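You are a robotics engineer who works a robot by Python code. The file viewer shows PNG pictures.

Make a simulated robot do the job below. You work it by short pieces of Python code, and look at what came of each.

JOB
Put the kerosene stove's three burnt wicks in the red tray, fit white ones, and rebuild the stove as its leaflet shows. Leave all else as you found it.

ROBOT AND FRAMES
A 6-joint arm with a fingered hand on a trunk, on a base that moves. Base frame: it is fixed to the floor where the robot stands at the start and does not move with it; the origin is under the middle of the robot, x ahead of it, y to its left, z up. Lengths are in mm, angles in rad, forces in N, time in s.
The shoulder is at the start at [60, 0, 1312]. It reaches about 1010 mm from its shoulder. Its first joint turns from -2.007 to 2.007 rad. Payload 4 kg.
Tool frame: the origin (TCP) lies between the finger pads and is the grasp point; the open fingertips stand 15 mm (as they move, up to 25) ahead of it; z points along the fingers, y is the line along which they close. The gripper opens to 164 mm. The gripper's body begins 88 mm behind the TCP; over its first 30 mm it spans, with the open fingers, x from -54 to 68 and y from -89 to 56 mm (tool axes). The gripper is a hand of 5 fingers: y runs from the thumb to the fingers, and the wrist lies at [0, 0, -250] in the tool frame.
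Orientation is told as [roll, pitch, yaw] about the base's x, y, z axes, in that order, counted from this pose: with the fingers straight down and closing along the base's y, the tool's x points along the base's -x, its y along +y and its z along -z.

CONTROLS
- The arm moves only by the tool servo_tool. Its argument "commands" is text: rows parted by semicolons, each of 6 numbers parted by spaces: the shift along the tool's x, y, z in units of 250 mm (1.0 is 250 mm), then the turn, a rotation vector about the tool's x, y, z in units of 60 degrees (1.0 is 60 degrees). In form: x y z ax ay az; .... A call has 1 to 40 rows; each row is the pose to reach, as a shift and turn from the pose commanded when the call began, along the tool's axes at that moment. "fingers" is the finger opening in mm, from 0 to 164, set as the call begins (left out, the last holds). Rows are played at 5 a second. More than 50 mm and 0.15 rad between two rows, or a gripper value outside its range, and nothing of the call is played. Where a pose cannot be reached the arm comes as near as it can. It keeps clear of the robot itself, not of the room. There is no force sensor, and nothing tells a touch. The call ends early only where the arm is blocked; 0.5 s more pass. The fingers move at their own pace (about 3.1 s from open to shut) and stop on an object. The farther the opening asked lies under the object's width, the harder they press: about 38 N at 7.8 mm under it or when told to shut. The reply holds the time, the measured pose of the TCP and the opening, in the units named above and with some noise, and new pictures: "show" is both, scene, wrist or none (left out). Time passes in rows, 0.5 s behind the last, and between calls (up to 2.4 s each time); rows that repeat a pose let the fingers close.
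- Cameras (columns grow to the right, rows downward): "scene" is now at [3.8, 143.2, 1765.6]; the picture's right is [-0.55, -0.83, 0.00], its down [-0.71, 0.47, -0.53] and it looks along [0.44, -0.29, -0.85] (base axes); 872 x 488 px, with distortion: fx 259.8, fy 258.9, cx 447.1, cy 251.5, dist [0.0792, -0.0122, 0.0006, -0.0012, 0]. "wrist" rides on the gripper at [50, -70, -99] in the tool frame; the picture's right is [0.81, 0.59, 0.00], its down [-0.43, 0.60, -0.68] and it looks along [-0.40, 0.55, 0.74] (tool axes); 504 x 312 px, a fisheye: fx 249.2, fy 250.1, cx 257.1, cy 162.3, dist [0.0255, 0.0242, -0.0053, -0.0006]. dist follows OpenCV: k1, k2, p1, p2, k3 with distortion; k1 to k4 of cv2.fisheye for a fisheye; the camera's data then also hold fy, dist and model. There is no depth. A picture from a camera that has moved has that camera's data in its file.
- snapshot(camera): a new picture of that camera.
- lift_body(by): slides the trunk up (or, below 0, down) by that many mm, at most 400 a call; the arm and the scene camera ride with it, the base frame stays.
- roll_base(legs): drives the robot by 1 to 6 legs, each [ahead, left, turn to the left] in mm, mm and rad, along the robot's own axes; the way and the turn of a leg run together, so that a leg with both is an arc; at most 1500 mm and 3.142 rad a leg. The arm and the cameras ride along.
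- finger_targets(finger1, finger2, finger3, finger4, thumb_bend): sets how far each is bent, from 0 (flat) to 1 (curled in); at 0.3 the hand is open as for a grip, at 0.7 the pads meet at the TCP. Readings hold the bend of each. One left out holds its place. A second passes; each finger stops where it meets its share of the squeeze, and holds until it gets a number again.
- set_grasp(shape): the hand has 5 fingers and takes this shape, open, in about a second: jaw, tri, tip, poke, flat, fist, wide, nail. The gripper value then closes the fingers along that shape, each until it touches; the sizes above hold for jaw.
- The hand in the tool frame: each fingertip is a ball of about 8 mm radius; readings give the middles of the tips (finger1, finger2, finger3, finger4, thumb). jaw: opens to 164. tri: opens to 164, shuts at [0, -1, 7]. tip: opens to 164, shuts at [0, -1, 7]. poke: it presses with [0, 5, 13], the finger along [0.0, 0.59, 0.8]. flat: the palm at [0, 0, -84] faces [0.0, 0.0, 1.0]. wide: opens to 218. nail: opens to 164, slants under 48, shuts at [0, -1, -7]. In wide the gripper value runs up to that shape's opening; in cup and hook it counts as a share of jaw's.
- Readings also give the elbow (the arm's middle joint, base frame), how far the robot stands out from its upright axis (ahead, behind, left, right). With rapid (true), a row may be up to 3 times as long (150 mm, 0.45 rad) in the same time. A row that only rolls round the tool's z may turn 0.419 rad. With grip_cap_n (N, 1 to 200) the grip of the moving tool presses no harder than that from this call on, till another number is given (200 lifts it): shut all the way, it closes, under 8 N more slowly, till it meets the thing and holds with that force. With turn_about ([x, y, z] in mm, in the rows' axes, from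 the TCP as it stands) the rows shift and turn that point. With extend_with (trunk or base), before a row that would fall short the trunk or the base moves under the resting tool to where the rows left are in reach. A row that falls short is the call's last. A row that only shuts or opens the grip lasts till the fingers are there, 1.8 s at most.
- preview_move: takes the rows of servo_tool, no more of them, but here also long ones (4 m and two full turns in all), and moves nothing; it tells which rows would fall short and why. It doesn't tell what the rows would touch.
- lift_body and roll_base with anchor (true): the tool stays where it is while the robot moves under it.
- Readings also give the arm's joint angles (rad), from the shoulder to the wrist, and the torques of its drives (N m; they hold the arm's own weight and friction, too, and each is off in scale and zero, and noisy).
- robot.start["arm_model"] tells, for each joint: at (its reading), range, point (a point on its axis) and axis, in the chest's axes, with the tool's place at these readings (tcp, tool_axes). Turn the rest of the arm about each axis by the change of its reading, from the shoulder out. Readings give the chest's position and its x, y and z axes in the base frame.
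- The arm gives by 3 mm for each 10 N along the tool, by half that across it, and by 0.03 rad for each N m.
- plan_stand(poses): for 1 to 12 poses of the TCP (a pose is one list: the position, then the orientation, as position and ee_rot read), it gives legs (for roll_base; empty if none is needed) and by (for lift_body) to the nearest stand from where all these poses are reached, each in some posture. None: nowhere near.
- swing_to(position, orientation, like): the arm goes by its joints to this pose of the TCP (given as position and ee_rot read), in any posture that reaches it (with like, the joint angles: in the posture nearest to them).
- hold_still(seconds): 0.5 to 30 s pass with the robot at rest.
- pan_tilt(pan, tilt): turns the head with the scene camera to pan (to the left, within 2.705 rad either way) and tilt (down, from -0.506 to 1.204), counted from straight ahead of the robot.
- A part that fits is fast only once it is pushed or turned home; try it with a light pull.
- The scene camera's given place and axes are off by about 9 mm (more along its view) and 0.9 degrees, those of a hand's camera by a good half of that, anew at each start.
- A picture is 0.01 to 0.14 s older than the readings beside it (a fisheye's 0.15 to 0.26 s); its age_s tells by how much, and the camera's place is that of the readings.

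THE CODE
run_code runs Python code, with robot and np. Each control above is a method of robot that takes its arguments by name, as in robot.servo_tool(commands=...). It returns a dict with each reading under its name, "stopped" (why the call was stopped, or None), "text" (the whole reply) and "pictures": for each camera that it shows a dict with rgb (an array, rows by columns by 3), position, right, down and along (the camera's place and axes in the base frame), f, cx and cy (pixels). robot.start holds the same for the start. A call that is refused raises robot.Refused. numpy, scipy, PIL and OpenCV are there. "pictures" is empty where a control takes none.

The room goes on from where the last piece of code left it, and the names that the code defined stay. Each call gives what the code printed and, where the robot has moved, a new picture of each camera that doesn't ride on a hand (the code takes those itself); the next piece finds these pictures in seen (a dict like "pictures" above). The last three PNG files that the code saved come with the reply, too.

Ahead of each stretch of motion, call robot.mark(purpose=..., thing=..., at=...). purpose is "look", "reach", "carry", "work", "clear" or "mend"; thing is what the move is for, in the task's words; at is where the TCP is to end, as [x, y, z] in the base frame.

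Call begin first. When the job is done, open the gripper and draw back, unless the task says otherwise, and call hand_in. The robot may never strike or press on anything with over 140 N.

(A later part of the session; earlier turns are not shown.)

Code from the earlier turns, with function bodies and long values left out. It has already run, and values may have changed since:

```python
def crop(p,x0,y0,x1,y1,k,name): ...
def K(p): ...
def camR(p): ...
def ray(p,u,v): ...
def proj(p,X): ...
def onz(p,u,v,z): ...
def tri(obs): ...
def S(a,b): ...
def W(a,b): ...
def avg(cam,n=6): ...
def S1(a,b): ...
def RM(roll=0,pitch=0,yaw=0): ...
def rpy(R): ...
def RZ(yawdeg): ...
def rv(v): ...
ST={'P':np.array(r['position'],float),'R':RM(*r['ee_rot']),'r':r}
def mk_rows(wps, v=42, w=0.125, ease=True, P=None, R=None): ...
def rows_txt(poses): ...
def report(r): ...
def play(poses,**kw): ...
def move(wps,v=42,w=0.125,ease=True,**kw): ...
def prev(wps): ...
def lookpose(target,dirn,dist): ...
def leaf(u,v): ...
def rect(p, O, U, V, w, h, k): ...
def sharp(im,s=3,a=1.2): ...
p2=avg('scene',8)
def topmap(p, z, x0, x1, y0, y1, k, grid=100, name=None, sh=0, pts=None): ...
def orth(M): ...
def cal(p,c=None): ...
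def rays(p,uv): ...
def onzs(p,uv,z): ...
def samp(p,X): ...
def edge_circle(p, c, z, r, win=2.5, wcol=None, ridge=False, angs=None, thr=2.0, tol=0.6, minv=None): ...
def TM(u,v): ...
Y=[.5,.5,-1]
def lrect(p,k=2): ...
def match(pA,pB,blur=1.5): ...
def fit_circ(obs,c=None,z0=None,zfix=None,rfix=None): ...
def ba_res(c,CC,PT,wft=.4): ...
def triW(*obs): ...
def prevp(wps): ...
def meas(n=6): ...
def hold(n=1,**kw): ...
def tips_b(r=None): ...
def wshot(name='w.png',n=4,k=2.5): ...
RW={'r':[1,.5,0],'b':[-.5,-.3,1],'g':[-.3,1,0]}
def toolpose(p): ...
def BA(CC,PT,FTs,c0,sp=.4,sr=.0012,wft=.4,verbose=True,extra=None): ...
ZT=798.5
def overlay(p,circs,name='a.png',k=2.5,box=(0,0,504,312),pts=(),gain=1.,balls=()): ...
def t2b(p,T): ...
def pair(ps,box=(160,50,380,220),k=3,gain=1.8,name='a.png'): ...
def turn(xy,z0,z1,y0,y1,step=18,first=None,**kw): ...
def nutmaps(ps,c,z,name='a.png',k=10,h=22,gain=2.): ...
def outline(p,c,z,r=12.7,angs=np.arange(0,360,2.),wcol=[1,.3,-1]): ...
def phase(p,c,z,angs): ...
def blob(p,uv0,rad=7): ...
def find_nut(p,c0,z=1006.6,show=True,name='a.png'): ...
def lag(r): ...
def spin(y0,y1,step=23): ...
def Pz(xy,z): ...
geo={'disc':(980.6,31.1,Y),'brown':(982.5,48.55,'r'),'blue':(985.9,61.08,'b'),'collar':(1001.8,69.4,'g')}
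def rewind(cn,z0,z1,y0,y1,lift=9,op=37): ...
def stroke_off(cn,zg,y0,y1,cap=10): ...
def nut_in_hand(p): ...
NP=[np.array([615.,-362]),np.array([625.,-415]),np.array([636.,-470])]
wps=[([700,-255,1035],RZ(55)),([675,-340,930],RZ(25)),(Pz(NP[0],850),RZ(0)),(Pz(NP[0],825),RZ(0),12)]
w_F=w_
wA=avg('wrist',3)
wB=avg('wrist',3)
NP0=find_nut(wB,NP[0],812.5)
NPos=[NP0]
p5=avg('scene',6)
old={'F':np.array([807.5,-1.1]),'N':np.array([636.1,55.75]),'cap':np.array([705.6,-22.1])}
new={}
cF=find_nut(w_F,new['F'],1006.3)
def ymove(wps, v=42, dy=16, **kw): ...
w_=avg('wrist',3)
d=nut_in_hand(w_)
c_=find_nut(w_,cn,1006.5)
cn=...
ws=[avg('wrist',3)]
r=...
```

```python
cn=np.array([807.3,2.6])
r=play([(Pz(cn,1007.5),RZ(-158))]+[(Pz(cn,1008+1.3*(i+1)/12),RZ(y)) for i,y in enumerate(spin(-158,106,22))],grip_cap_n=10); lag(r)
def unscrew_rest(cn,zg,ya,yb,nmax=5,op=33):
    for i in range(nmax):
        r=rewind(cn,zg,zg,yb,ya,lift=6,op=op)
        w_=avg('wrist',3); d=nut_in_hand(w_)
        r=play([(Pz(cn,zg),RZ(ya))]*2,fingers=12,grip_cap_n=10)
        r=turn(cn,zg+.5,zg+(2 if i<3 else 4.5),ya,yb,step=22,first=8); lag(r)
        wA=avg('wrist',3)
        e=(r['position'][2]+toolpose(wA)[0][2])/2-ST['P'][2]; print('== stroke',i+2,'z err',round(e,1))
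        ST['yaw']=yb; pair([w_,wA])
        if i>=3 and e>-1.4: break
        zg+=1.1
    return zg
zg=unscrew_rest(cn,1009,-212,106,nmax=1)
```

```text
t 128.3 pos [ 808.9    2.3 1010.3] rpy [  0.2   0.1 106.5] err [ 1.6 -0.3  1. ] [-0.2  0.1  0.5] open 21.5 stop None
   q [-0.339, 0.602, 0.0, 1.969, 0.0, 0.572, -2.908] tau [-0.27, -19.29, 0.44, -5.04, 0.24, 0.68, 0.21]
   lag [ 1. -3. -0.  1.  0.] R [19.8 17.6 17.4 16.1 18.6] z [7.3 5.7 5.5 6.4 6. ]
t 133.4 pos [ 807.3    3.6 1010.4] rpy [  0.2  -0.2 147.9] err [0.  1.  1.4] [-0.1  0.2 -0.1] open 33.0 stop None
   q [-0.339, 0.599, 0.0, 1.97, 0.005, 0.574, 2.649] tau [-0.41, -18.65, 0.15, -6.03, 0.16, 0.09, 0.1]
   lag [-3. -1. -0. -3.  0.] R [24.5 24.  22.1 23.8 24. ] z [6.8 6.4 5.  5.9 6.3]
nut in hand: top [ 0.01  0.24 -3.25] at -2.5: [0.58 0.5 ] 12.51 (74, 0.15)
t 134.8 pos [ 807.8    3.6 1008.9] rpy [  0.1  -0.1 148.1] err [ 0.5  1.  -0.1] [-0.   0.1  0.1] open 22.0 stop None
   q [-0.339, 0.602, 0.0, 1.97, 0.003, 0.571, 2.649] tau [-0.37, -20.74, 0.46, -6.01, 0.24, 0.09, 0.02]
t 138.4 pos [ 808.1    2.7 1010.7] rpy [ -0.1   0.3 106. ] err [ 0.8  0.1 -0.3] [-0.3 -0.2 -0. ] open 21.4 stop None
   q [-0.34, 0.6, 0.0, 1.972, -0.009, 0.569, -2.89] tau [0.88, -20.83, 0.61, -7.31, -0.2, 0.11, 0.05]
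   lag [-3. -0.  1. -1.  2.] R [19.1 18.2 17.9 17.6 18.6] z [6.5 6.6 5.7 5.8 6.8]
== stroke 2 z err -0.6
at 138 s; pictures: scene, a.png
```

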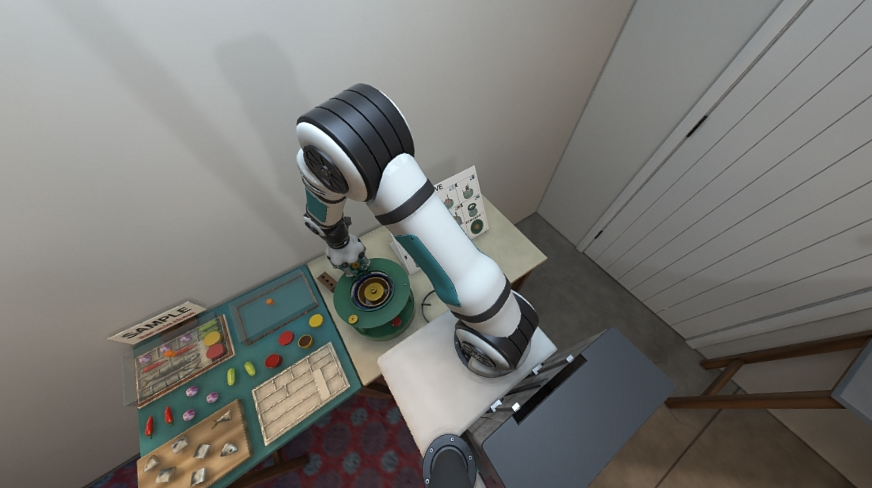

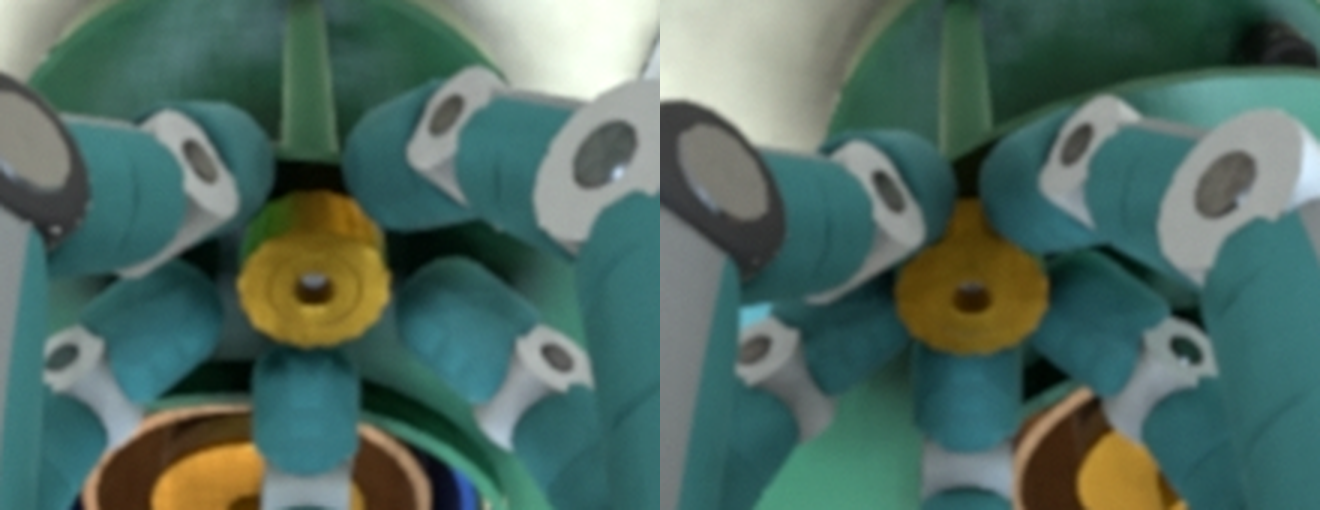

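```python
def unscrew_rest(cn,zg,ya,yb,k0=2,kmax=7,op=33):
    for k in range(k0,kmax+1):
        r=rewind(cn,zg,zg,yb,ya,lift=6,op=op)
        w_=avg('wrist',3); d=nut_in_hand(w_)
        if np.linalg.norm(d[:2])>3: print('off centre'); pair([w_]); ST['yaw']=ya; return None
        r=play([(Pz(cn,zg),RZ(ya))]*2,fingers=12,grip_cap_n=10)
        r=turn(cn,zg+.5,zg+(1.8 if k<5 else 4.5),ya,yb,step=22,first=8); lag(r)
        wA=avg('wrist',3)
        e=(r['position'][2]+toolpose(wA)[0][2])/2-ST['P'][2]; print('== stroke',k,'z err',round(e,1))
        ST['yaw']=yb; pair([w_,wA])
        if k>=5 and e>-1.2: break
        zg+=1.
    return zg
zg=unscrew_rest(cn,1009.8,-220,106,k0=3,kmax=6)
```

```text
t 143.1 pos [ 807.8    2.4 1009.7] rpy [  0.2  -0.2 139.9] err [ 0.5 -0.2 -0.1] [ 0.   0.3 -0.1] open 32.3 stop None
   q [-0.337, 0.604, 0.0, 1.963, 0.003, 0.576, 2.789] tau [-0.41, -19.6, -0.13, -5.68, 0.22, 0.16, 0.11]
   lag [ 2. -3. -3. -0. -1.] R [24.1 23.1 22.3 24.7 23.3] z [7.  6.4 6.3 5.8 7.6]
nut in hand: top [-2.07 -0.12 -0.84] at -2.5: [-3.44 -0.51] 12.82 (74, 0.15)
t 144.6 pos [ 807.5    2.  1009.4] rpy [  0.2  -0.1 139.9] err [ 0.2 -0.6 -0.4] [-0.1  0.2 -0.1] open 21.3 stop None
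   q [-0.337, 0.604, 0.0, 1.965, 0.002, 0.572, 2.789] tau [-0.23, -19.6, -0.5, -6.76, 0.06, -0.3, 0.24]
t 148.2 pos [ 807.7    2.3 1010.4] rpy [  0.    0.3 106. ] err [ 0.4 -0.3 -1.2] [-0.3 -0.1 -0. ] open 21.2 stop None
   q [-0.34, 0.597, 0.0, 1.972, -0.009, 0.571, -2.889] tau [-0.34, -22.64, 0.29, -6.5, 0.23, 0.42, 0.07]
   lag [-1.  2.  3.  4. -1.] R [17.6 18.2 17.9 18.1 18. ] z [5.9 6.6 6.  5.9 6.2]
== stroke 3 z err -0.9
t 153.7 pos [ 807.3    2.5 1011.3] rpy [  0.1  -0.2 139.8] err [ 0.  -0.1  0.5] [ 0.1  0.2 -0.2] open 33.4 stop None
   q [-0.337, 0.599, 0.0, 1.969, 0.005, 0.576, 2.787] tau [0.65, -20.65, 0.25, -6.24, 0.2, -0.09, 0.04]
   lag [-1.  2.  1. -1. -0.] R [24.6 24.3 23.8 23.4 24.3] z [5.  6.  5.6 6.2 7.8]
nut in hand: top [-1.04 -0.28 -1.67] at -2.5: [-1.68 -0.49] 12.72 (74, 0.16)
t 155.1 pos [ 807.5    2.6 1011.1] rpy [  0.1  -0.1 139.9] err [0.2 0.  0.3] [-0.   0.2 -0.1] open 19.3 stop None
   q [-0.337, 0.599, 0.0, 1.969, 0.005, 0.574, 2.786] tau [0.46, -19.99, 0.06, -5.18, 0.08, 0.19, 0.1]
t 158.8 pos [ 808.     2.2 1013.1] rpy [  0.1   0.5 106.1] err [ 0.7 -0.4  0.5] [-0.5 -0.1  0.1] open 19.8 stop None
   q [-0.342, 0.595, 0.0, 1.97, -0.01, 0.576, -2.889] tau [-0.78, -21.75, 0.02, -6.05, 0.31, 0.42, 0.05]
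   lag [-3. -3. -2.  1.  0.] R [17.8 17.5 16.9 17.4 18.3] z [7.1 7.4 6.5 6.5 6.2]
== stroke 4 z err -0.5
t 164.1 pos [ 808.2    2.2 1013.3] rpy [  0.2  -0.2 139.9] err [ 0.9 -0.4  1.5] [-0.1  0.3 -0.1] open 34.1 stop None
   q [-0.337, 0.597, 0.0, 1.967, 0.005, 0.579, 2.787] tau [-0.65, -19.97, -0.06, -7.04, 0.07, -0.02, 0.08]
   lag [-0. -0. -1.  0.  2.] R [25.2 24.1 24.  23.7 25.2] z [6.9 6.2 6.2 5.7 5.1]
nut in hand: top [-1.5   0.38 -3.28] at -2.5: [-0.89  0.56] 12.49 (74, 0.14)
t 165.6 pos [ 807.9    2.2 1013.1] rpy [  0.2  -0.2 140. ] err [ 0.6 -0.4  1.3] [-0.1  0.3 -0. ] open 20.9 stop None
   q [-0.337, 0.599, 0.0, 1.967, 0.005, 0.579, 2.787] tau [-0.05, -20.79, 0.0, -7.92, 0.07, -0.36, 0.11]
t 169.3 pos [ 807.3    3.6 1016.2] rpy [  0.1   0.2 106.2] err [ 0.   1.  -0.1] [-0.2 -0.   0.2] open 21.1 stop None
   q [-0.34, 0.586, 0.0, 1.972, -0.005, 0.581, -2.896] tau [0.0, -20.54, 0.35, -6.99, 0.06, -0.09, 0.2]
   lag [ 1. -3.  1. -1.  1.] R [18.4 18.1 17.7 17.  18.2] z [6.3 6.9 5.7 5.5 5.7]
== stroke 5 z err 0.0
at 169 s; pictures: scene, a.png
```

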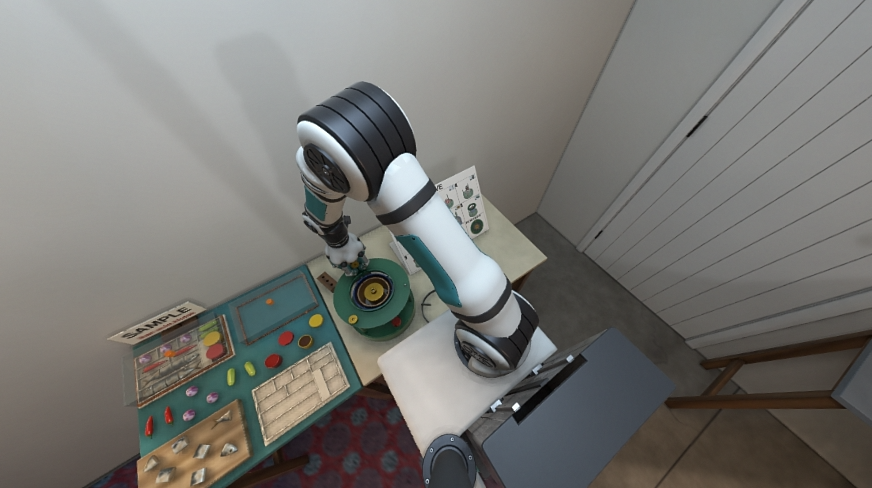

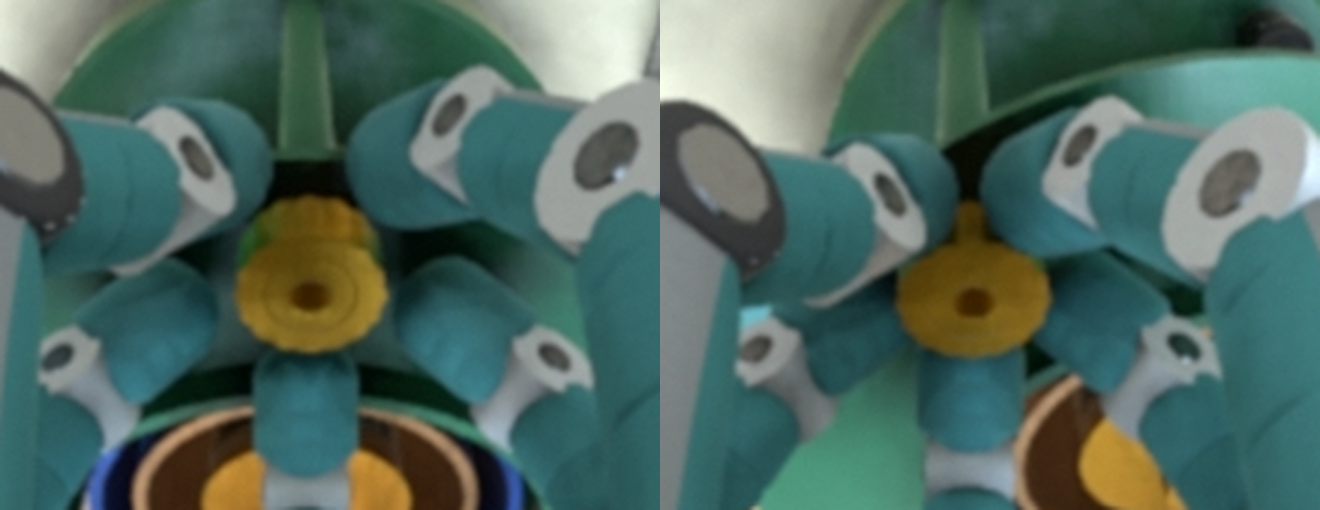

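```python
def carry_nut(cn,name,dest,ymid,via):
    robot.mark(purpose="carry",thing=name,at=[*dest,815])
    z=ST['P'][2]
    r=ymove([(Pz(cn,z+5),None,2.5)],ease=False)
    w_=avg('wrist',3); e=(r['position'][2]+toolpose(w_)[0][2])/2-ST['P'][2]
    if e<-2: print('still on',e); return None
    d=nut_in_hand(w_)
    zr=ZT+14-d[2]-.3
    r=ymove([(Pz(cn,1032),None,7)]+via+[([678,-370,930],ymid+25),(Pz(dest,850),ymid),(Pz(dest,825),ymid,12),(Pz(dest,zr),ymid,5)])
    wA=avg('wrist',3); print(toolpose(wA)[0])
    robot.mark(purpose="clear",thing=name,at=[*dest,850])
    r=play([(Pz(dest,z),RZ(ymid)) for z in [zr,zr,zr+3,828,842]],fingers=36); lag(r)
    wB=avg('wrist',3); c=find_nut(wB,dest,812.5)
    pair([wA,wB]); return c
c_=carry_nut(cn,"far brass nut",NP[1],-50,[([790,-30,1048],85),([712,-262,1035],20)])
NPos.append(c_)
```

```text
t 169.9 pos [ 806.1    2.2 1020.7] rpy [  0.    0.1 105.9] err [-1.2 -0.4 -0.6] [-0.1 -0.  -0.1] open 21.1 stop None
   q [-0.34, 0.574, 0.0, 1.977, -0.005, 0.588, -2.892] tau [-0.23, -20.38, 0.0, -6.85, 0.0, -0.16, 0.18]
nut in hand: top [ 0.2   0.5  -0.73] at -2.5: [-1.18  0.95] 12.84 (74, 0.15)
t 174.4 pos [ 625.5 -417.   815.2] rpy [ -0.2  -0.1 -49.8] err [ 0.5 -2.   2.3] [-0.2  0.1  0.2] open 21.1 stop None
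   q [0.822, 0.995, 0.0, 2.299, 0.026, -0.152, -1.363] tau [0.53, -16.67, 0.03, -0.38, 0.18, -0.05, 0.1]
[ 623.57 -414.89  814.75]
t 177.3 pos [ 625.3 -413.3  843.2] rpy [ -0.2   0.  -50. ] err [0.3 1.7 1.2] [-0.1  0.2 -0. ] open 34.8 stop None
   q [0.813, 0.901, 0.0, 2.356, 0.042, -0.117, -1.372] tau [0.23, -18.2, -0.13, 0.27, 0.2, -0.12, 0.07]
   lag [ 1.  0.  0. -1. -1.] R [26.2 25.6 27.2 26.4 26.3] z [6.8 6.7 6.7 7.8 6.9]
nut [ 625.3  -415.65   12.57] (62, 0.17) phase (np.float64(0.14), np.float64(9.2))
at 177 s; pictures: scene, a.png
```

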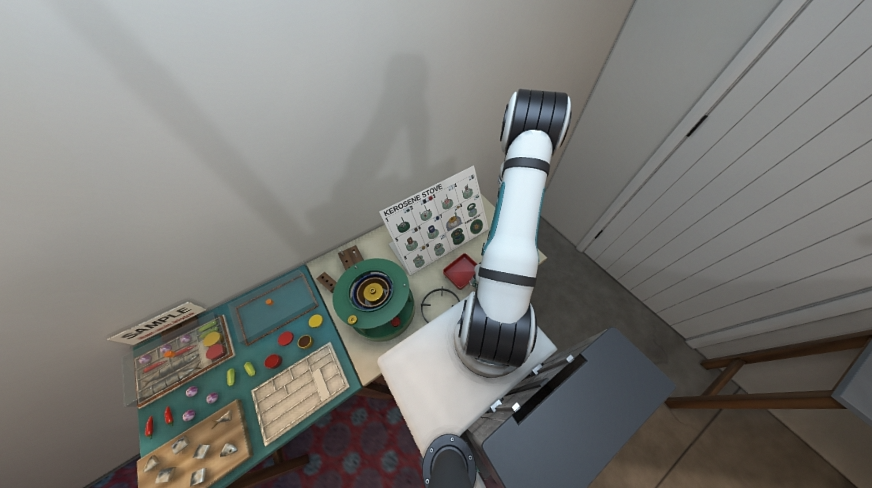

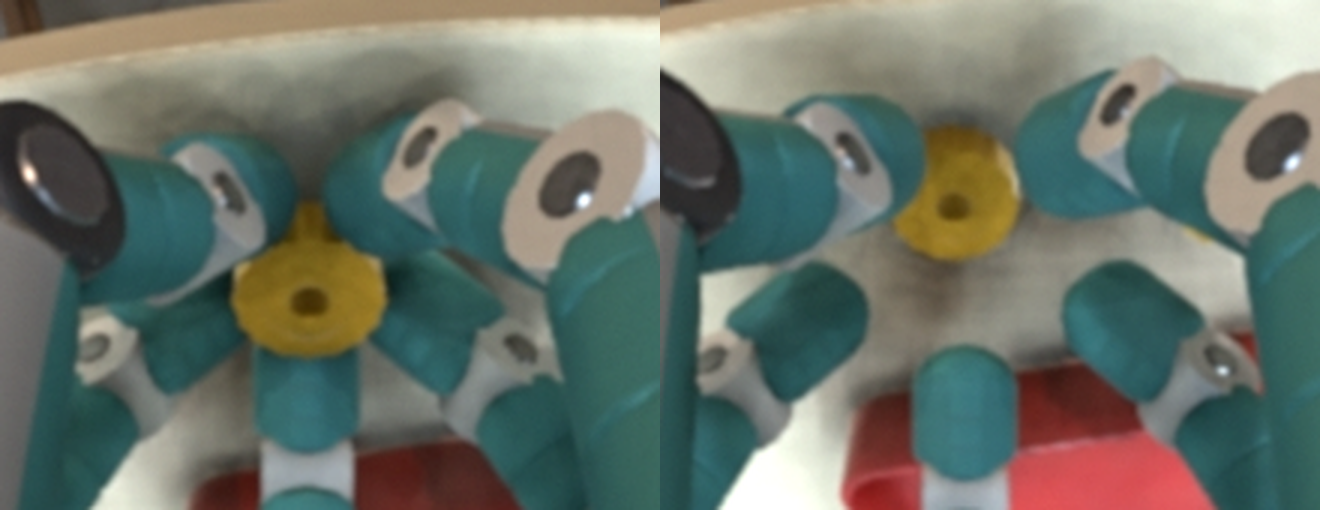

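```python
cn=np.array([635.,53.8])
robot.mark(purpose="reach",thing="near-left brass nut",at=[*cn,1008])
r=ymove([([678,-370,930],-75),([712,-255,1035],-110),([680,-60,1046],-170),(Pz(cn,1040),-200),(Pz(cn,1025),-200,10)],fingers=34)
lag(r)
w_=avg('wrist',3); c_=find_nut(w_,cn,1006.3); print(toolpose(w_)[0])
overlay(cal(w_),[(c_,1006.3,12.6)],gain=1.6,name='w.png')
```

```text
t 181.7 pos [ 634.4   55.1 1027. ] rpy [  0.3   0.1 160.3] err [-0.6  1.3  2. ] [-0.3  0.   0.3] open 32.4 stop None
   q [-0.691, 0.387, 0.0, 2.295, -0.007, 0.461, 2.796] tau [-0.14, -16.17, -0.2, -5.52, 0.14, -0.16, 0.06]
   lag [-1.  0.  2. -2. -2.] R [24.6 24.3 25.4 25.  24.7] z [6.8 7.5 7.1 7.7 6.5]
nut [632.18  52.85  12.55] (74, 0.15) phase (np.float64(0.14), np.float64(-8.2))
[ 634.84   55.24 1025.5 ]
at 182 s; pictures: scene, w.png
```

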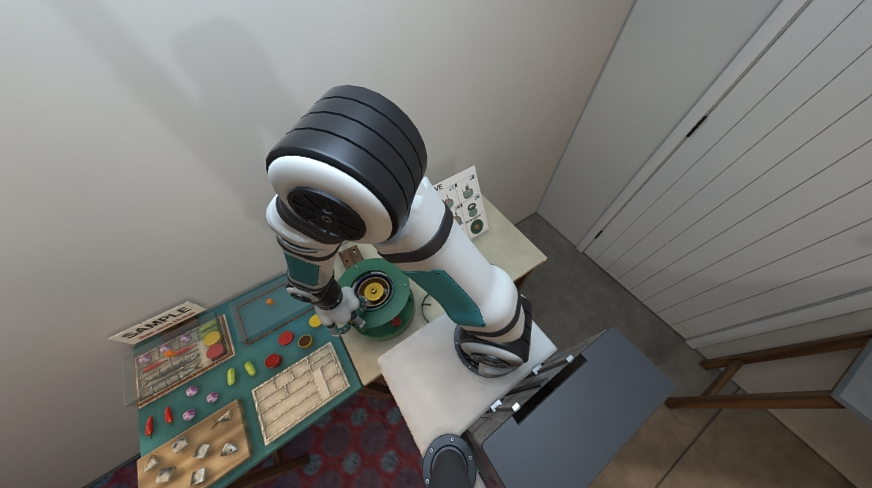

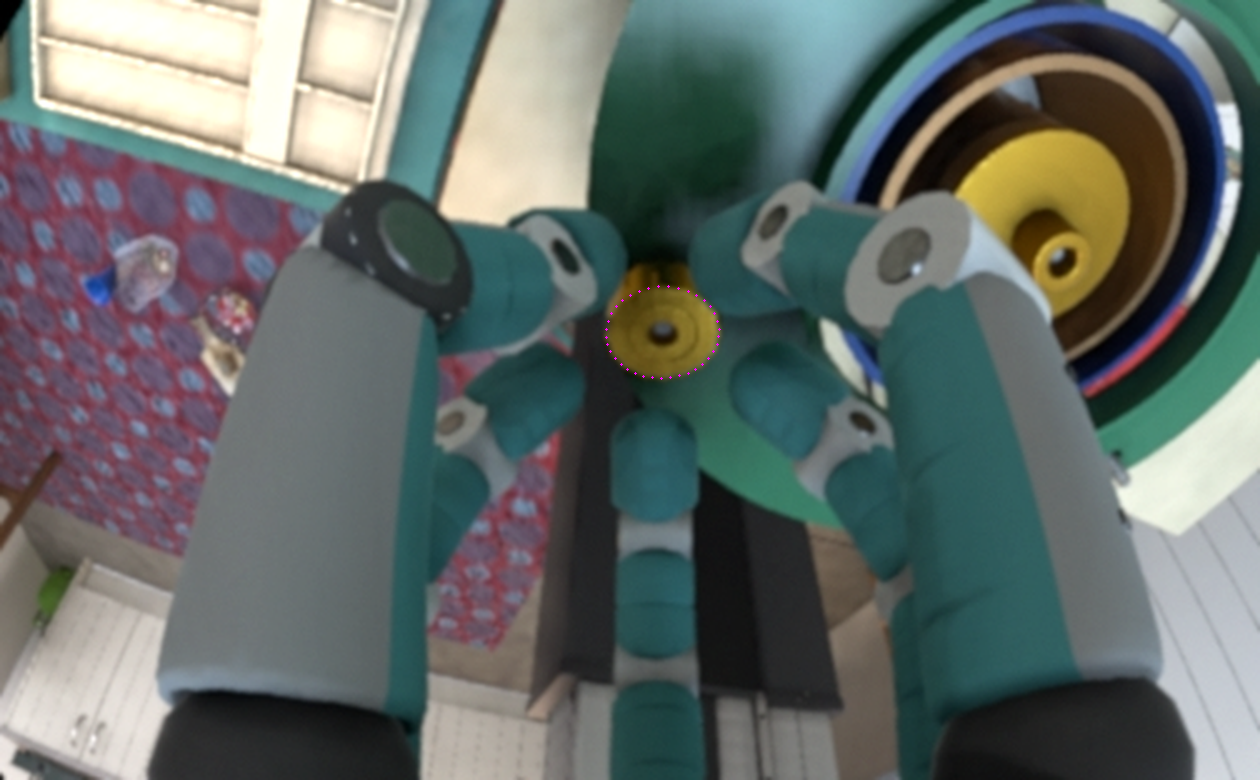

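```python
cn=np.array([633.3,52.6])
r=ymove([(Pz(cn,1007.3),-200,5)],ease=False); lag(r)
w_=avg('wrist',3); d=nut_in_hand(w_); print(toolpose(w_)[0])
c_=find_nut(w_,cn,1006.3)
if np.linalg.norm(d[:2])<3: cn=cn+.7*(d[:2]+c_-toolpose(w_)[0][:2])/2
print(cn)
robot.mark(purpose="work",thing="near-left brass nut",at=[*cn,1012])
r=play([(Pz(cn,z),RZ(-200)) for z in [1007,1007,1005.5]]+[(Pz(cn,1005.5),RZ(y)) for y in [-196,-190,-182,-174]],fingers=12,grip_cap_n=12); lag(r)
ST['yaw']=-174
wA=avg('wrist',3); pair([w_,wA])
```

```text
t 182.7 pos [ 633.2   53.4 1009.3] rpy [  0.3   0.2 160.3] err [-0.1  0.8  2. ] [-0.3 -0.1  0.3] open 32.2 stop None
   q [-0.691, 0.433, 0.0, 2.297, -0.009, 0.412, 2.8] tau [-0.68, -12.31, -0.45, -3.87, 0.26, -0.08, 0.14]
   lag [ 0.  0.  2. -2. -2.] R [24.6 24.3 25.4 25.  24.7] z [6.8 7.5 7.1 7.7 6.5]
nut in hand: top [-0.76  0.76 -3.53] at -2.5: [-0.09  1.25] 12.46 (74, 0.14)
[ 634.39   52.42 1009.75]
nut [633.67  53.22  12.59] (74, 0.14) phase (np.float64(0.16), np.float64(-8.5))
[632.78  53.15]
t 184.6 pos [ 633.7   53.5 1008.4] rpy [   0.5    0.1 -174.7] err [0.9 0.4 2.9] [-0.5 -0.1 -0.7] open 24.7 stop None
   q [-0.691, 0.44, 0.0, 2.293, -0.009, 0.414, 2.361] tau [-1.47, -12.63, 0.3, -3.76, 0.13, -0.31, -0.1]
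   lag [ 9.  8.  8. 12.  1.] R [19.2 18.2 17.9 18.  17.9] z [5.2 6.  4.  5.9 5. ]
at 185 s; pictures: scene, a.png
```

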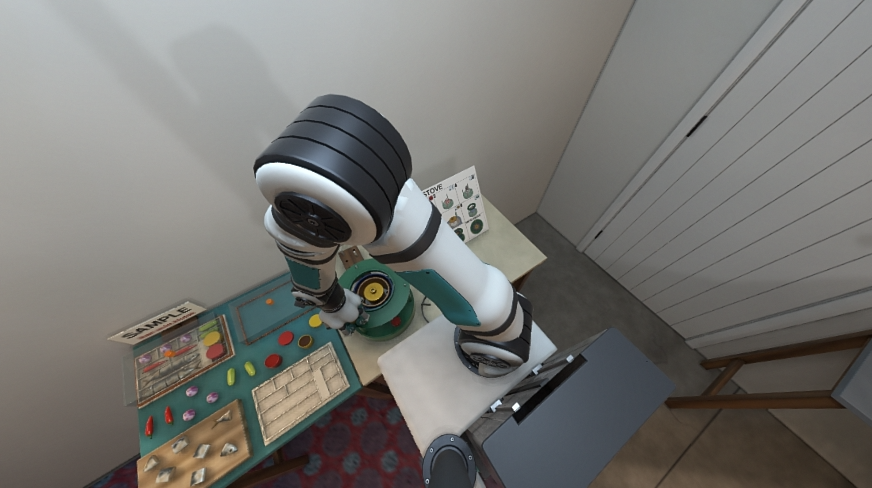

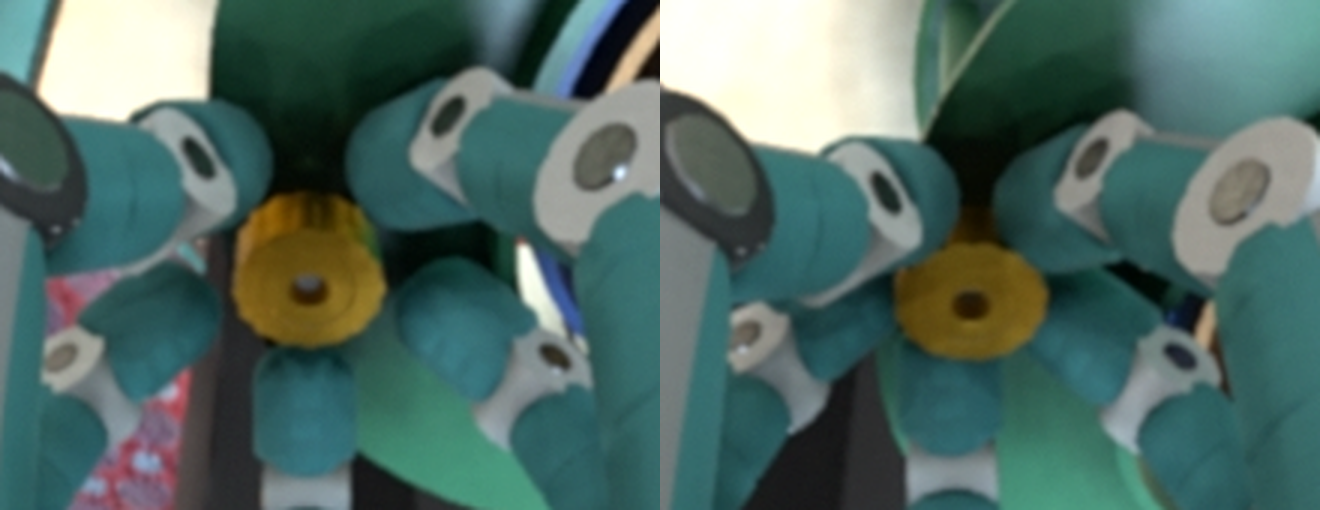

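```python
ws=[wA]
for y0,y1 in [(-174,-164),(-164,-154)]:
    r=turn(cn,1004.5,1004.5,y0,y1,step=5); lag(r); ws.append(avg('wrist',3)); ST['yaw']=y1
pair(ws,box=(200,70,320,190),k=3.6)
```

```text
t 185.4 pos [ 633.5   53.7 1008.5] rpy [   0.2    0.1 -165. ] err [0.7 0.6 4. ] [-0.1 -0.2 -1. ] open 23.6 stop None
   q [-0.691, 0.438, 0.0, 2.295, -0.007, 0.408, 2.187] tau [-0.63, -11.83, 0.19, -4.49, -0.26, -0.47, -0.24]
   lag [ 1. -1.  2. 10.  1.] R [17.6 18.2 18.2 16.8 17.9] z [6.4 6.3 6.2 6.1 5. ]
t 186.2 pos [ 633.1   55.1 1009.2] rpy [   0.2    0.  -154.8] err [0.3 2.  4.7] [-0.2 -0.1 -0.8] open 23.6 stop None
   q [-0.693, 0.438, 0.0, 2.293, -0.009, 0.41, 2.016] tau [-0.01, -11.76, -0.05, -3.89, -0.09, -0.51, -0.19]
   lag [-4. -9. -4. 14. -1.] R [18.1 18.5 17.4 18.7 17.4] z [4.1 5.6 6.4 5.8 4.8]
at 186 s; pictures: scene, a.png
```

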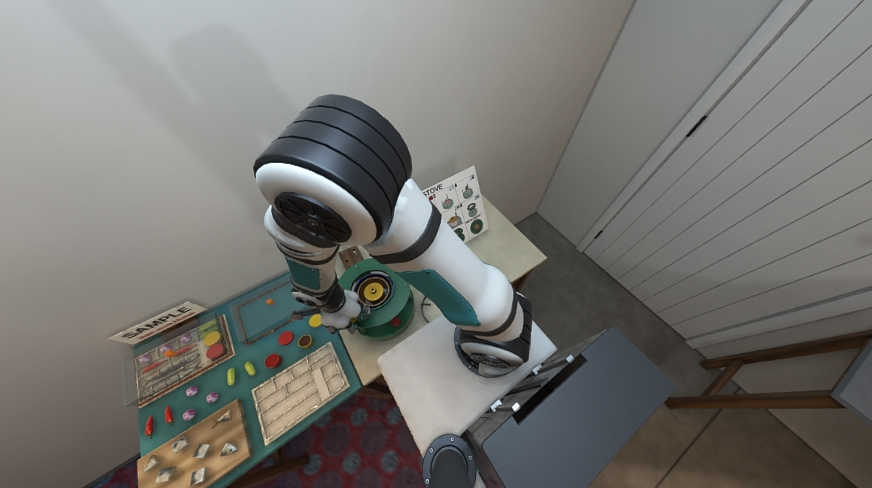

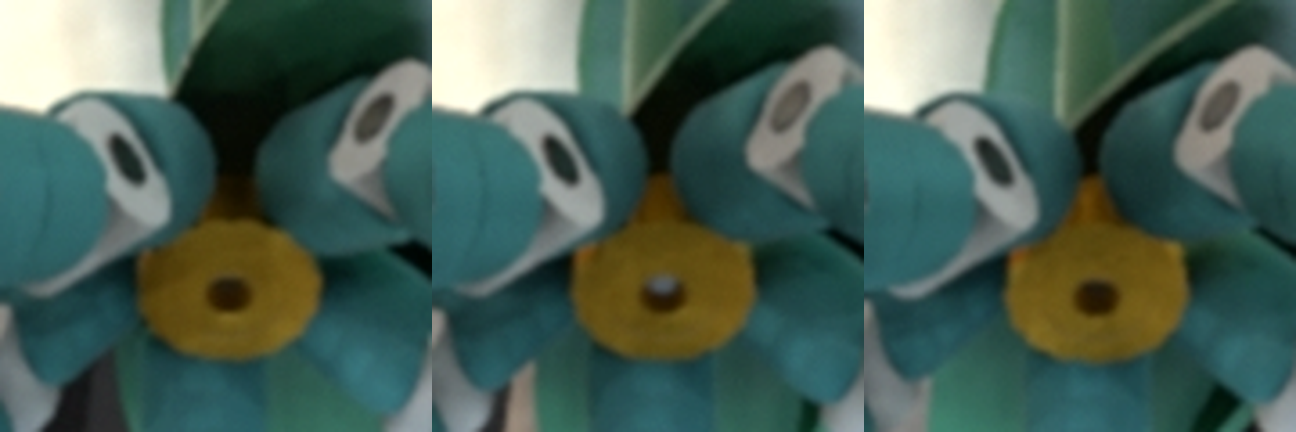

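```python
cn=np.array([633.2,53.2])
r=play([(Pz(cn,1008),RZ(-150))]+[(Pz(cn,1008.5+1.2*(i+1)/13),RZ(y)) for i,y in enumerate(spin(-150,126,22))],grip_cap_n=10); lag(r)
ST['yaw']=126
zg=unscrew_rest(cn,1008.8,-200,126,k0=2,kmax=2,op=32)
```

```text
t 189.6 pos [ 633.    54.  1009.8] rpy [ -0.1   0.1 126. ] err [-0.2  0.8  0.1] [-0.  -0.1 -0. ] open 24.5 stop None
   q [-0.689, 0.431, 0.0, 2.299, -0.002, 0.412, -2.897] tau [0.36, -19.22, -0.02, -7.51, 0.1, -0.58, 0.04]
   lag [-0. -1. -0. 30.  2.] R [17.8 18.  17.6 17.8 17.6] z [5.5 6.3 6.5 5.3 4.3]
t 195.1 pos [ 633.1   54.3 1009.5] rpy [  0.1  -0.1 160.1] err [-0.1  1.1  0.7] [-0.1  0.1  0.1] open 32.3 stop None
   q [-0.688, 0.435, 0.0, 2.295, 0.007, 0.415, 2.78] tau [0.6, -16.01, 0.06, -5.22, 0.17, -0.08, 0.12]
   lag [ 2. -2.  1.  1. -1.] R [23.1 23.9 23.7 23.3 23.7] z [5.9 5.7 6.1 5.9 6.3]
nut in hand: top [-0.6   0.   -1.17] at -2.5: [-1.52 -0.66] 12.76 (74, 0.13)
t 196.8 pos [ 633.2   54.2 1009.3] rpy [  0.1  -0.1 160.3] err [0.  1.  0.5] [-0.1  0.1  0.3] open 21.5 stop None
   q [-0.688, 0.435, 0.0, 2.295, 0.005, 0.415, 2.782] tau [0.14, -16.38, -0.15, -5.72, 0.22, -0.13, 0.16]
t 200.5 pos [ 634.3   53.5 1011.1] rpy [  0.1   0.  126.1] err [1.1 0.3 0.5] [-0.   0.   0.1] open 20.6 stop None
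   q [-0.688, 0.429, 0.0, 2.299, 0.002, 0.414, -2.904] tau [1.1, -16.76, -0.04, -4.94, -0.01, 0.01, 0.02]
   lag [-2. -0. -0.  2.  0.] R [18.  19.1 18.2 17.2 18.7] z [6.6 5.5 7.  5.3 5.7]
== stroke 2 z err -0.1
at 200 s; pictures: scene, a.png
```

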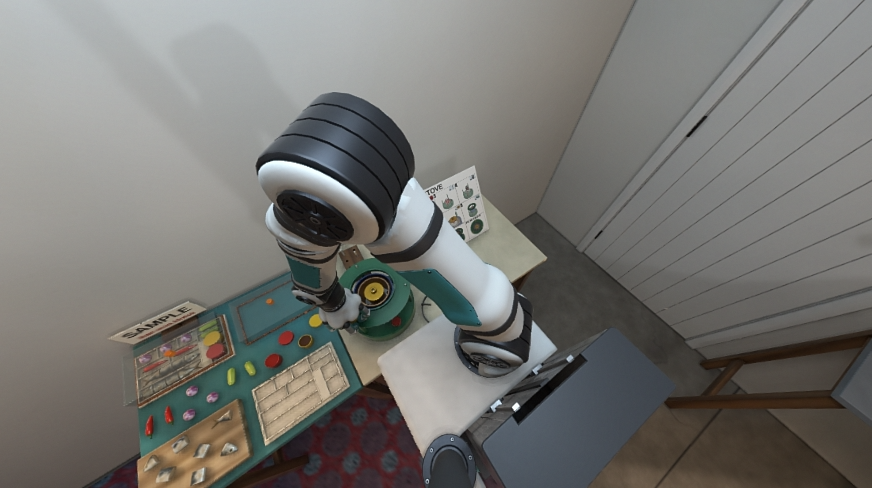

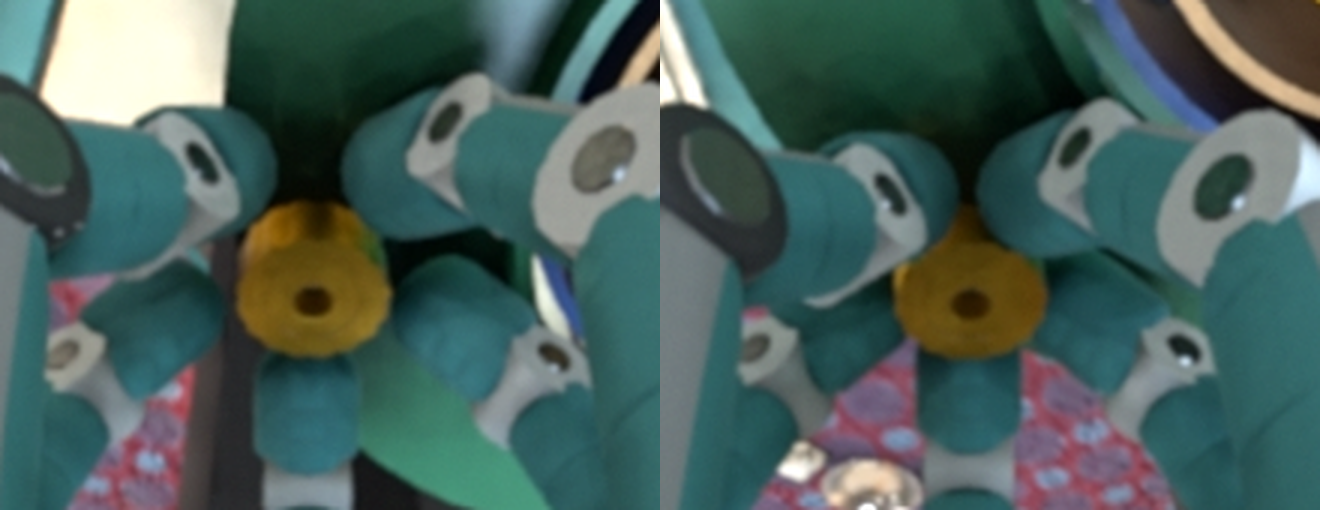

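```python
zg=unscrew_rest(cn,1009.8,-200,126,k0=3,kmax=6,op=32)
if zg is not None:
    c_=carry_nut(cn,"near-left brass nut",NP[2],-10,[([680,-60,1046],100),([712,-262,1035],45)])
    NPos.append(c_)
```

```text
t 205.9 pos [ 633.4   52.8 1009.7] rpy [  0.2  -0.2 160. ] err [ 0.2 -0.4 -0.1] [-0.1  0.2 -0. ] open 32.0 stop None
   q [-0.686, 0.433, 0.0, 2.297, 0.009, 0.414, 2.782] tau [-0.15, -16.2, -0.26, -4.97, 0.07, -0.07, 0.08]
   lag [-1. -3.  0. -1.  1.] R [22.8 22.8 24.  23.8 24. ] z [7.3 5.9 5.1 6.  6.7]
nut in hand: top [-1.63  0.34 -1.92] at -2.5: [-2.03  0.06] 12.68 (74, 0.14)
t 206.8 pos [ 633.5   52.7 1010.2] rpy [  0.2  -0.2 160.1] err [ 0.3 -0.5  0.4] [-0.1  0.2  0.1] open 19.4 stop None
   q [-0.686, 0.431, 0.0, 2.297, 0.007, 0.415, 2.782] tau [0.42, -15.64, -0.36, -5.17, 0.17, -0.21, 0.09]
t 210.7 pos [ 632.3   53.4 1012.4] rpy [  0.1  -0.2 125.9] err [-0.9  0.2  0.8] [ 0.1  0.2 -0.1] open 20.5 stop None
   q [-0.686, 0.429, 0.0, 2.299, 0.007, 0.415, -2.906] tau [0.52, -18.49, 0.19, -7.35, 0.13, -0.6, 0.04]
   lag [-2. -2. -1. -0. -2.] R [18.6 17.3 19.3 18.6 18.3] z [6.2 7.  6.9 5.9 5.9]
== stroke 3 z err -0.1
t 216.0 pos [ 635.3   52.9 1010.3] rpy [  0.3   0.  159.9] err [ 2.1 -0.3 -0.5] [-0.3  0.1 -0.1] open 32.6 stop None
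   q [-0.686, 0.428, 0.0, 2.299, -0.002, 0.419, 2.794] tau [-0.72, -16.64, 0.17, -5.0, 0.06, -0.21, 0.08]
   lag [ 3.  0. -1.  2. -1.] R [22.6 23.8 24.9 24.6 23.7] z [7.1 6.2 6.6 6.5 6. ]
nut in hand: top [-2.13  0.53 -2.57] at -2.5: [-2.07  0.55] 12.59 (74, 0.15)
t 217.2 pos [ 635.4   53.3 1009.9] rpy [  0.3   0.  160. ] err [ 2.2  0.1 -0.9] [-0.3  0.1 -0. ] open 21.1 stop None
   q [-0.686, 0.429, 0.0, 2.299, -0.002, 0.417, 2.793] tau [0.54, -15.98, 0.03, -4.26, 0.12, 0.16, 0.01]
t 220.8 pos [ 633.8   53.3 1011.7] rpy [  0.2   0.  126. ] err [ 0.6  0.1 -0.9] [-0.1  0.2 -0. ] open 20.8 stop None
   q [-0.686, 0.426, 0.0, 2.297, 0.007, 0.421, -2.906] tau [0.18, -18.08, -0.02, -6.94, 0.19, -0.69, 0.14]
   lag [-3.  0.  1.  1. -1.] R [18.8 17.1 17.7 17.7 16.9] z [6.  6.4 5.5 6.9 6.4]
== stroke 4 z err -0.7
t 226.3 pos [ 633.    53.7 1012. ] rpy [ -0.1  -0.1 160. ] err [-0.2  0.5  0.2] [ 0.1  0.1 -0. ] open 32.1 stop None
   q [-0.688, 0.424, 0.0, 2.302, 0.005, 0.414, 2.786] tau [0.56, -16.23, -0.02, -5.66, 0.08, -0.2, 0.09]
   lag [ 2. -3.  2. -0.  1.] R [24.1 23.5 24.3 24.  24. ] z [6.  5.6 6.1 6.4 7.2]
nut in hand: top [-1.02  0.66 -1.59] at -2.5: [-1.65  0.21] 12.7 (74, 0.13)
t 227.5 pos [ 634.8   50.8 1011.6] rpy [ -0.1  -0.1 160. ] err [ 1.6 -2.4 -0.2] [ 0.1  0.1 -0. ] open 21.8 stop None
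   q [-0.686, 0.428, 0.0, 2.3, 0.005, 0.412, 2.784] tau [-0.19, -16.87, -0.05, -5.25, 0.14, 0.03, 0.15]
t 231.2 pos [ 635.1   54.1 1015.9] rpy [  0.2   0.3 125.9] err [ 1.9  0.9 -0.4] [-0.4  0.  -0.1] open 20.9 stop None
   q [-0.689, 0.417, 0.0, 2.295, -0.009, 0.433, -2.89] tau [0.31, -16.74, 0.12, -6.09, 0.19, -0.34, 0.13]
   lag [-0.  1. -1.  1.  0.] R [17.8 16.7 17.2 18.6 17.8] z [6.6 6.8 6.3 6.  5.9]
== stroke 5 z err -0.9
t 231.9 pos [ 633.7   53.8 1021.5] rpy [  0.2   0.3 125.8] err [0.5 0.6 0.2] [-0.4 -0.  -0.2] open 21.6 stop None
   q [-0.689, 0.401, 0.0, 2.299, -0.007, 0.445, -2.887] tau [0.2, -15.86, -0.15, -5.76, 0.07, 0.0, 0.06]
nut in hand: top [-0.22  1.27  0.1 ] at -2.5: [-2.41  1.2 ] 12.96 (72, 0.19)
t 236.8 pos [ 635.4 -471.8  815.7] rpy [  0.    0.1 -10. ] err [-0.6 -1.8  3.6] [0.  0.1 0. ] open 21.6 stop None
   q [0.937, 0.993, 0.0, 2.189, 0.0, -0.04, -2.15] tau [-0.22, -16.7, 0.13, -0.57, 0.0, -0.01, 0.17]
[ 634.66 -472.02  814.01]
t 239.8 pos [ 635.6 -471.   843.1] rpy [  0.1   0.1 -10. ] err [-0.4 -1.   1.1] [0.1 0.1 0. ] open 36.3 stop None
   q [0.935, 0.909, 0.0, 2.238, 0.005, -0.002, -2.154] tau [-0.07, -19.17, 0.17, -0.94, 0.19, -0.12, 0.12]
   lag [ 1.  2. -0.  0.  0.] R [25.7 25.8 25.8 26.2 25.5] z [6.1 6.3 6.8 5.8 7.3]
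nut [ 638.08 -471.4    12.37] (66, 0.19) phase (np.float64(0.18), np.float64(6.5))
at 240 s; pictures: scene, a.png
```

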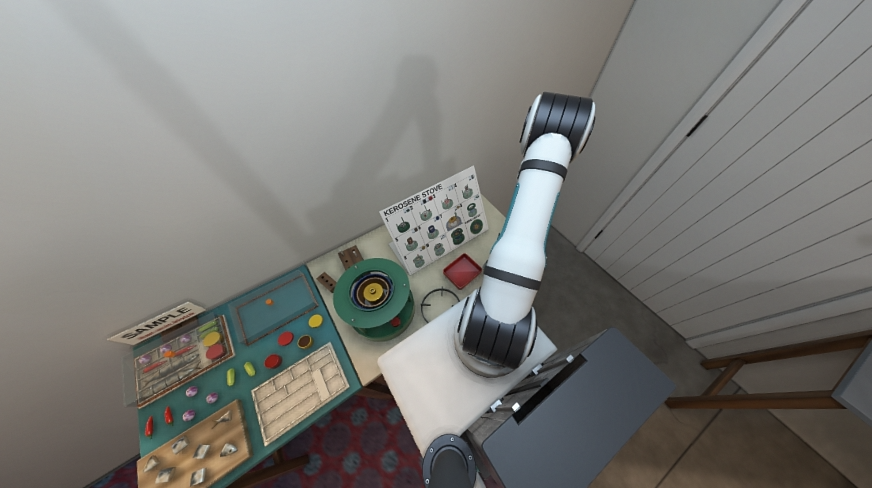

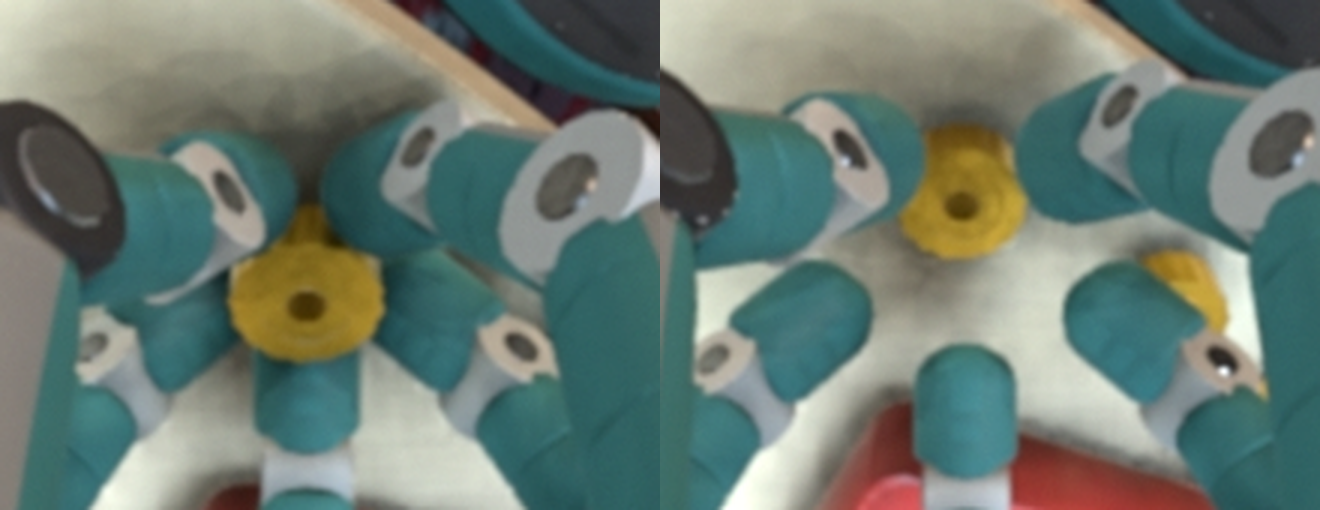

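```python
STUD={'R':np.array([677.8,-123.3]),'F':np.array([807.3,2.6]),'N':np.array([633.2,53.2])}
AX=np.mean(list(STUD.values()),0); print(AX)
robot.mark(purpose="reach",thing="top ring",at=[*AX,1009])
r=ymove([([645,-455,890],-10),([690,-380,960],-10),([715,-265,1050],-10),(Pz(AX,1058),-10),(Pz(AX,1036),-10,12)],fingers=158); lag(r)
w_=avg('wrist',4)
def stove_fit(p,names=('disc','brown','blue','collar'),c0=None,dz=0):
    c0=AX if c0 is None else c0; out={}
    for n in names:
        z,r_,w_=geo[n]; rid=isinstance(w_,str)
        try:
            x,uv,q=edge_circle(cal(p),c0,z+dz,r_,wcol=RW[w_] if rid else w_,ridge=rid,win=3 if rid else 2.5,tol=.5)
            print(n,x,q); out[n]=(x,uv)
        except Exception as e: print(n,'failed',e)
    return out
geo={'disc':(980.9,31.0,Y),'brown':(982.9,48.45,'r'),'blue':(986.4,60.9,'b'),'collar':(1002.2,69.2,'g')}
o=stove_fit(w_); print(toolpose(w_)[0])
wR0=w_
overlay(cal(w_),[(AX,992,120),(AX,1002.2,71)]+[(s,1003,3) for s in STUD.values()],gain=1.6,name='w.png')
```

```text
[706.1 -22.5]
t 244.3 pos [ 707.7  -23.1 1036.5] rpy [ -0.1   0.1 -10.1] err [ 1.6 -0.6  0.5] [-0.1  0.1 -0.1] open 158.3 stop None
   q [-0.412, 0.365, 0.0, 2.293, 0.003, 0.483, -0.803] tau [0.55, -16.08, 0.18, -5.55, 0.07, -0.09, 0.07]
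   lag [ 0. -0.  0.  0.  0.] R [87.3 86.3 86.4 86.4 87.5] z [7.5 7.4 6.7 7.2 6.7]
disc [706.01 -24.11  30.85] (90, 0.13)
brown [706.14 -23.68  48.21] (90, 0.12)
blue [706.21 -23.62  60.55] (73, 0.2)
collar [707.71 -23.54  69.18] (34, 0.18)
[ 705.2   -22.68 1034.93]
at 244 s; pictures: scene, w.png
```

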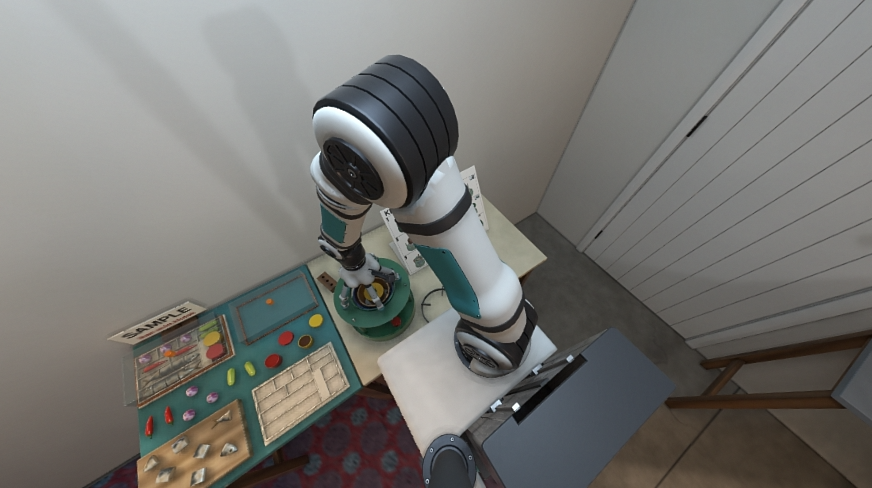

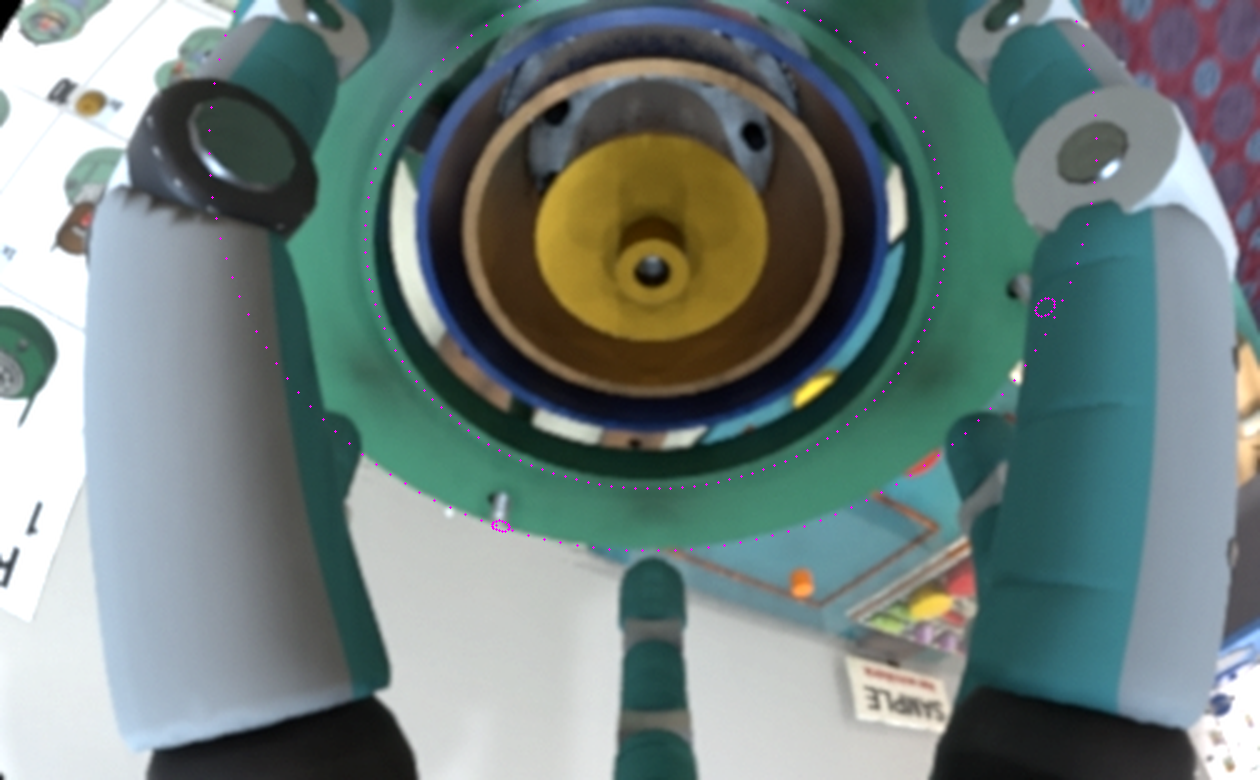

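```python
AX=np.array([706.3,-22.9])
r=ymove([(Pz(AX,1016),None,10),(Pz(AX,1008.2),None,4)],ease=False)
r=hold(4,fingers=120,grip_cap_n=30); lag(r)
wR1=avg('wrist',4); print(toolpose(wR1)[0],np.degrees(rpy(toolpose(wR1)[1])))
RING_GRIP=(ST['P'].copy(),r['position'])
robot.mark(purpose="carry",thing="top ring",at=[738,-585,817])
r=ymove([(Pz(AX,1014),None,2.5),(Pz(AX,1026),None,4)],ease=False); lag(r)
wR2=avg('wrist',4)
pair([wR1,wR2],box=(100,0,440,260),k=2)
```

```text
t 245.5 pos [ 706.4  -22.6 1009. ] rpy [ -0.1   0.1 -10.1] err [0.1 0.3 0.8] [-0.1  0.1 -0.1] open 158.3 stop None
   q [-0.41, 0.442, 0.0, 2.288, 0.003, 0.414, -0.805] tau [-0.18, -16.24, 0.16, -4.85, -0.06, -0.21, 0.06]
t 246.7 pos [ 706.2  -24.5 1010. ] rpy [ -0.1   0.1 -10.1] err [-0.1 -1.6  1.8] [-0.1  0.1 -0.1] open 137.8 stop None
   q [-0.41, 0.44, 0.0, 2.286, 0.005, 0.417, -0.806] tau [0.37, -14.8, 0.83, -4.35, 0.07, 0.19, 0.08]
   lag [-1.  0.  0.  1. -0.] R [75.2 74.3 76.7 75.3 74.4] z [6.7 6.8 6.8 6.4 8.3]
[ 706.6   -22.9  1008.98] [ -0.36   0.1  -10.07]
t 248.3 pos [ 705.5  -21.3 1027.6] rpy [  0.    0.1 -10. ] err [-0.8  1.6  1.6] [0.  0.1 0. ] open 136.4 stop None
   q [-0.414, 0.389, 0.0, 2.292, 0.003, 0.461, -0.803] tau [0.28, -16.22, 0.14, -5.95, 0.18, -0.03, 0.05]
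   lag [-1.  0.  0.  1. -0.] R [75.2 74.3 76.7 75.3 74.4] z [6.7 6.8 6.8 6.4 8.3]
at 248 s; pictures: scene, a.png
```

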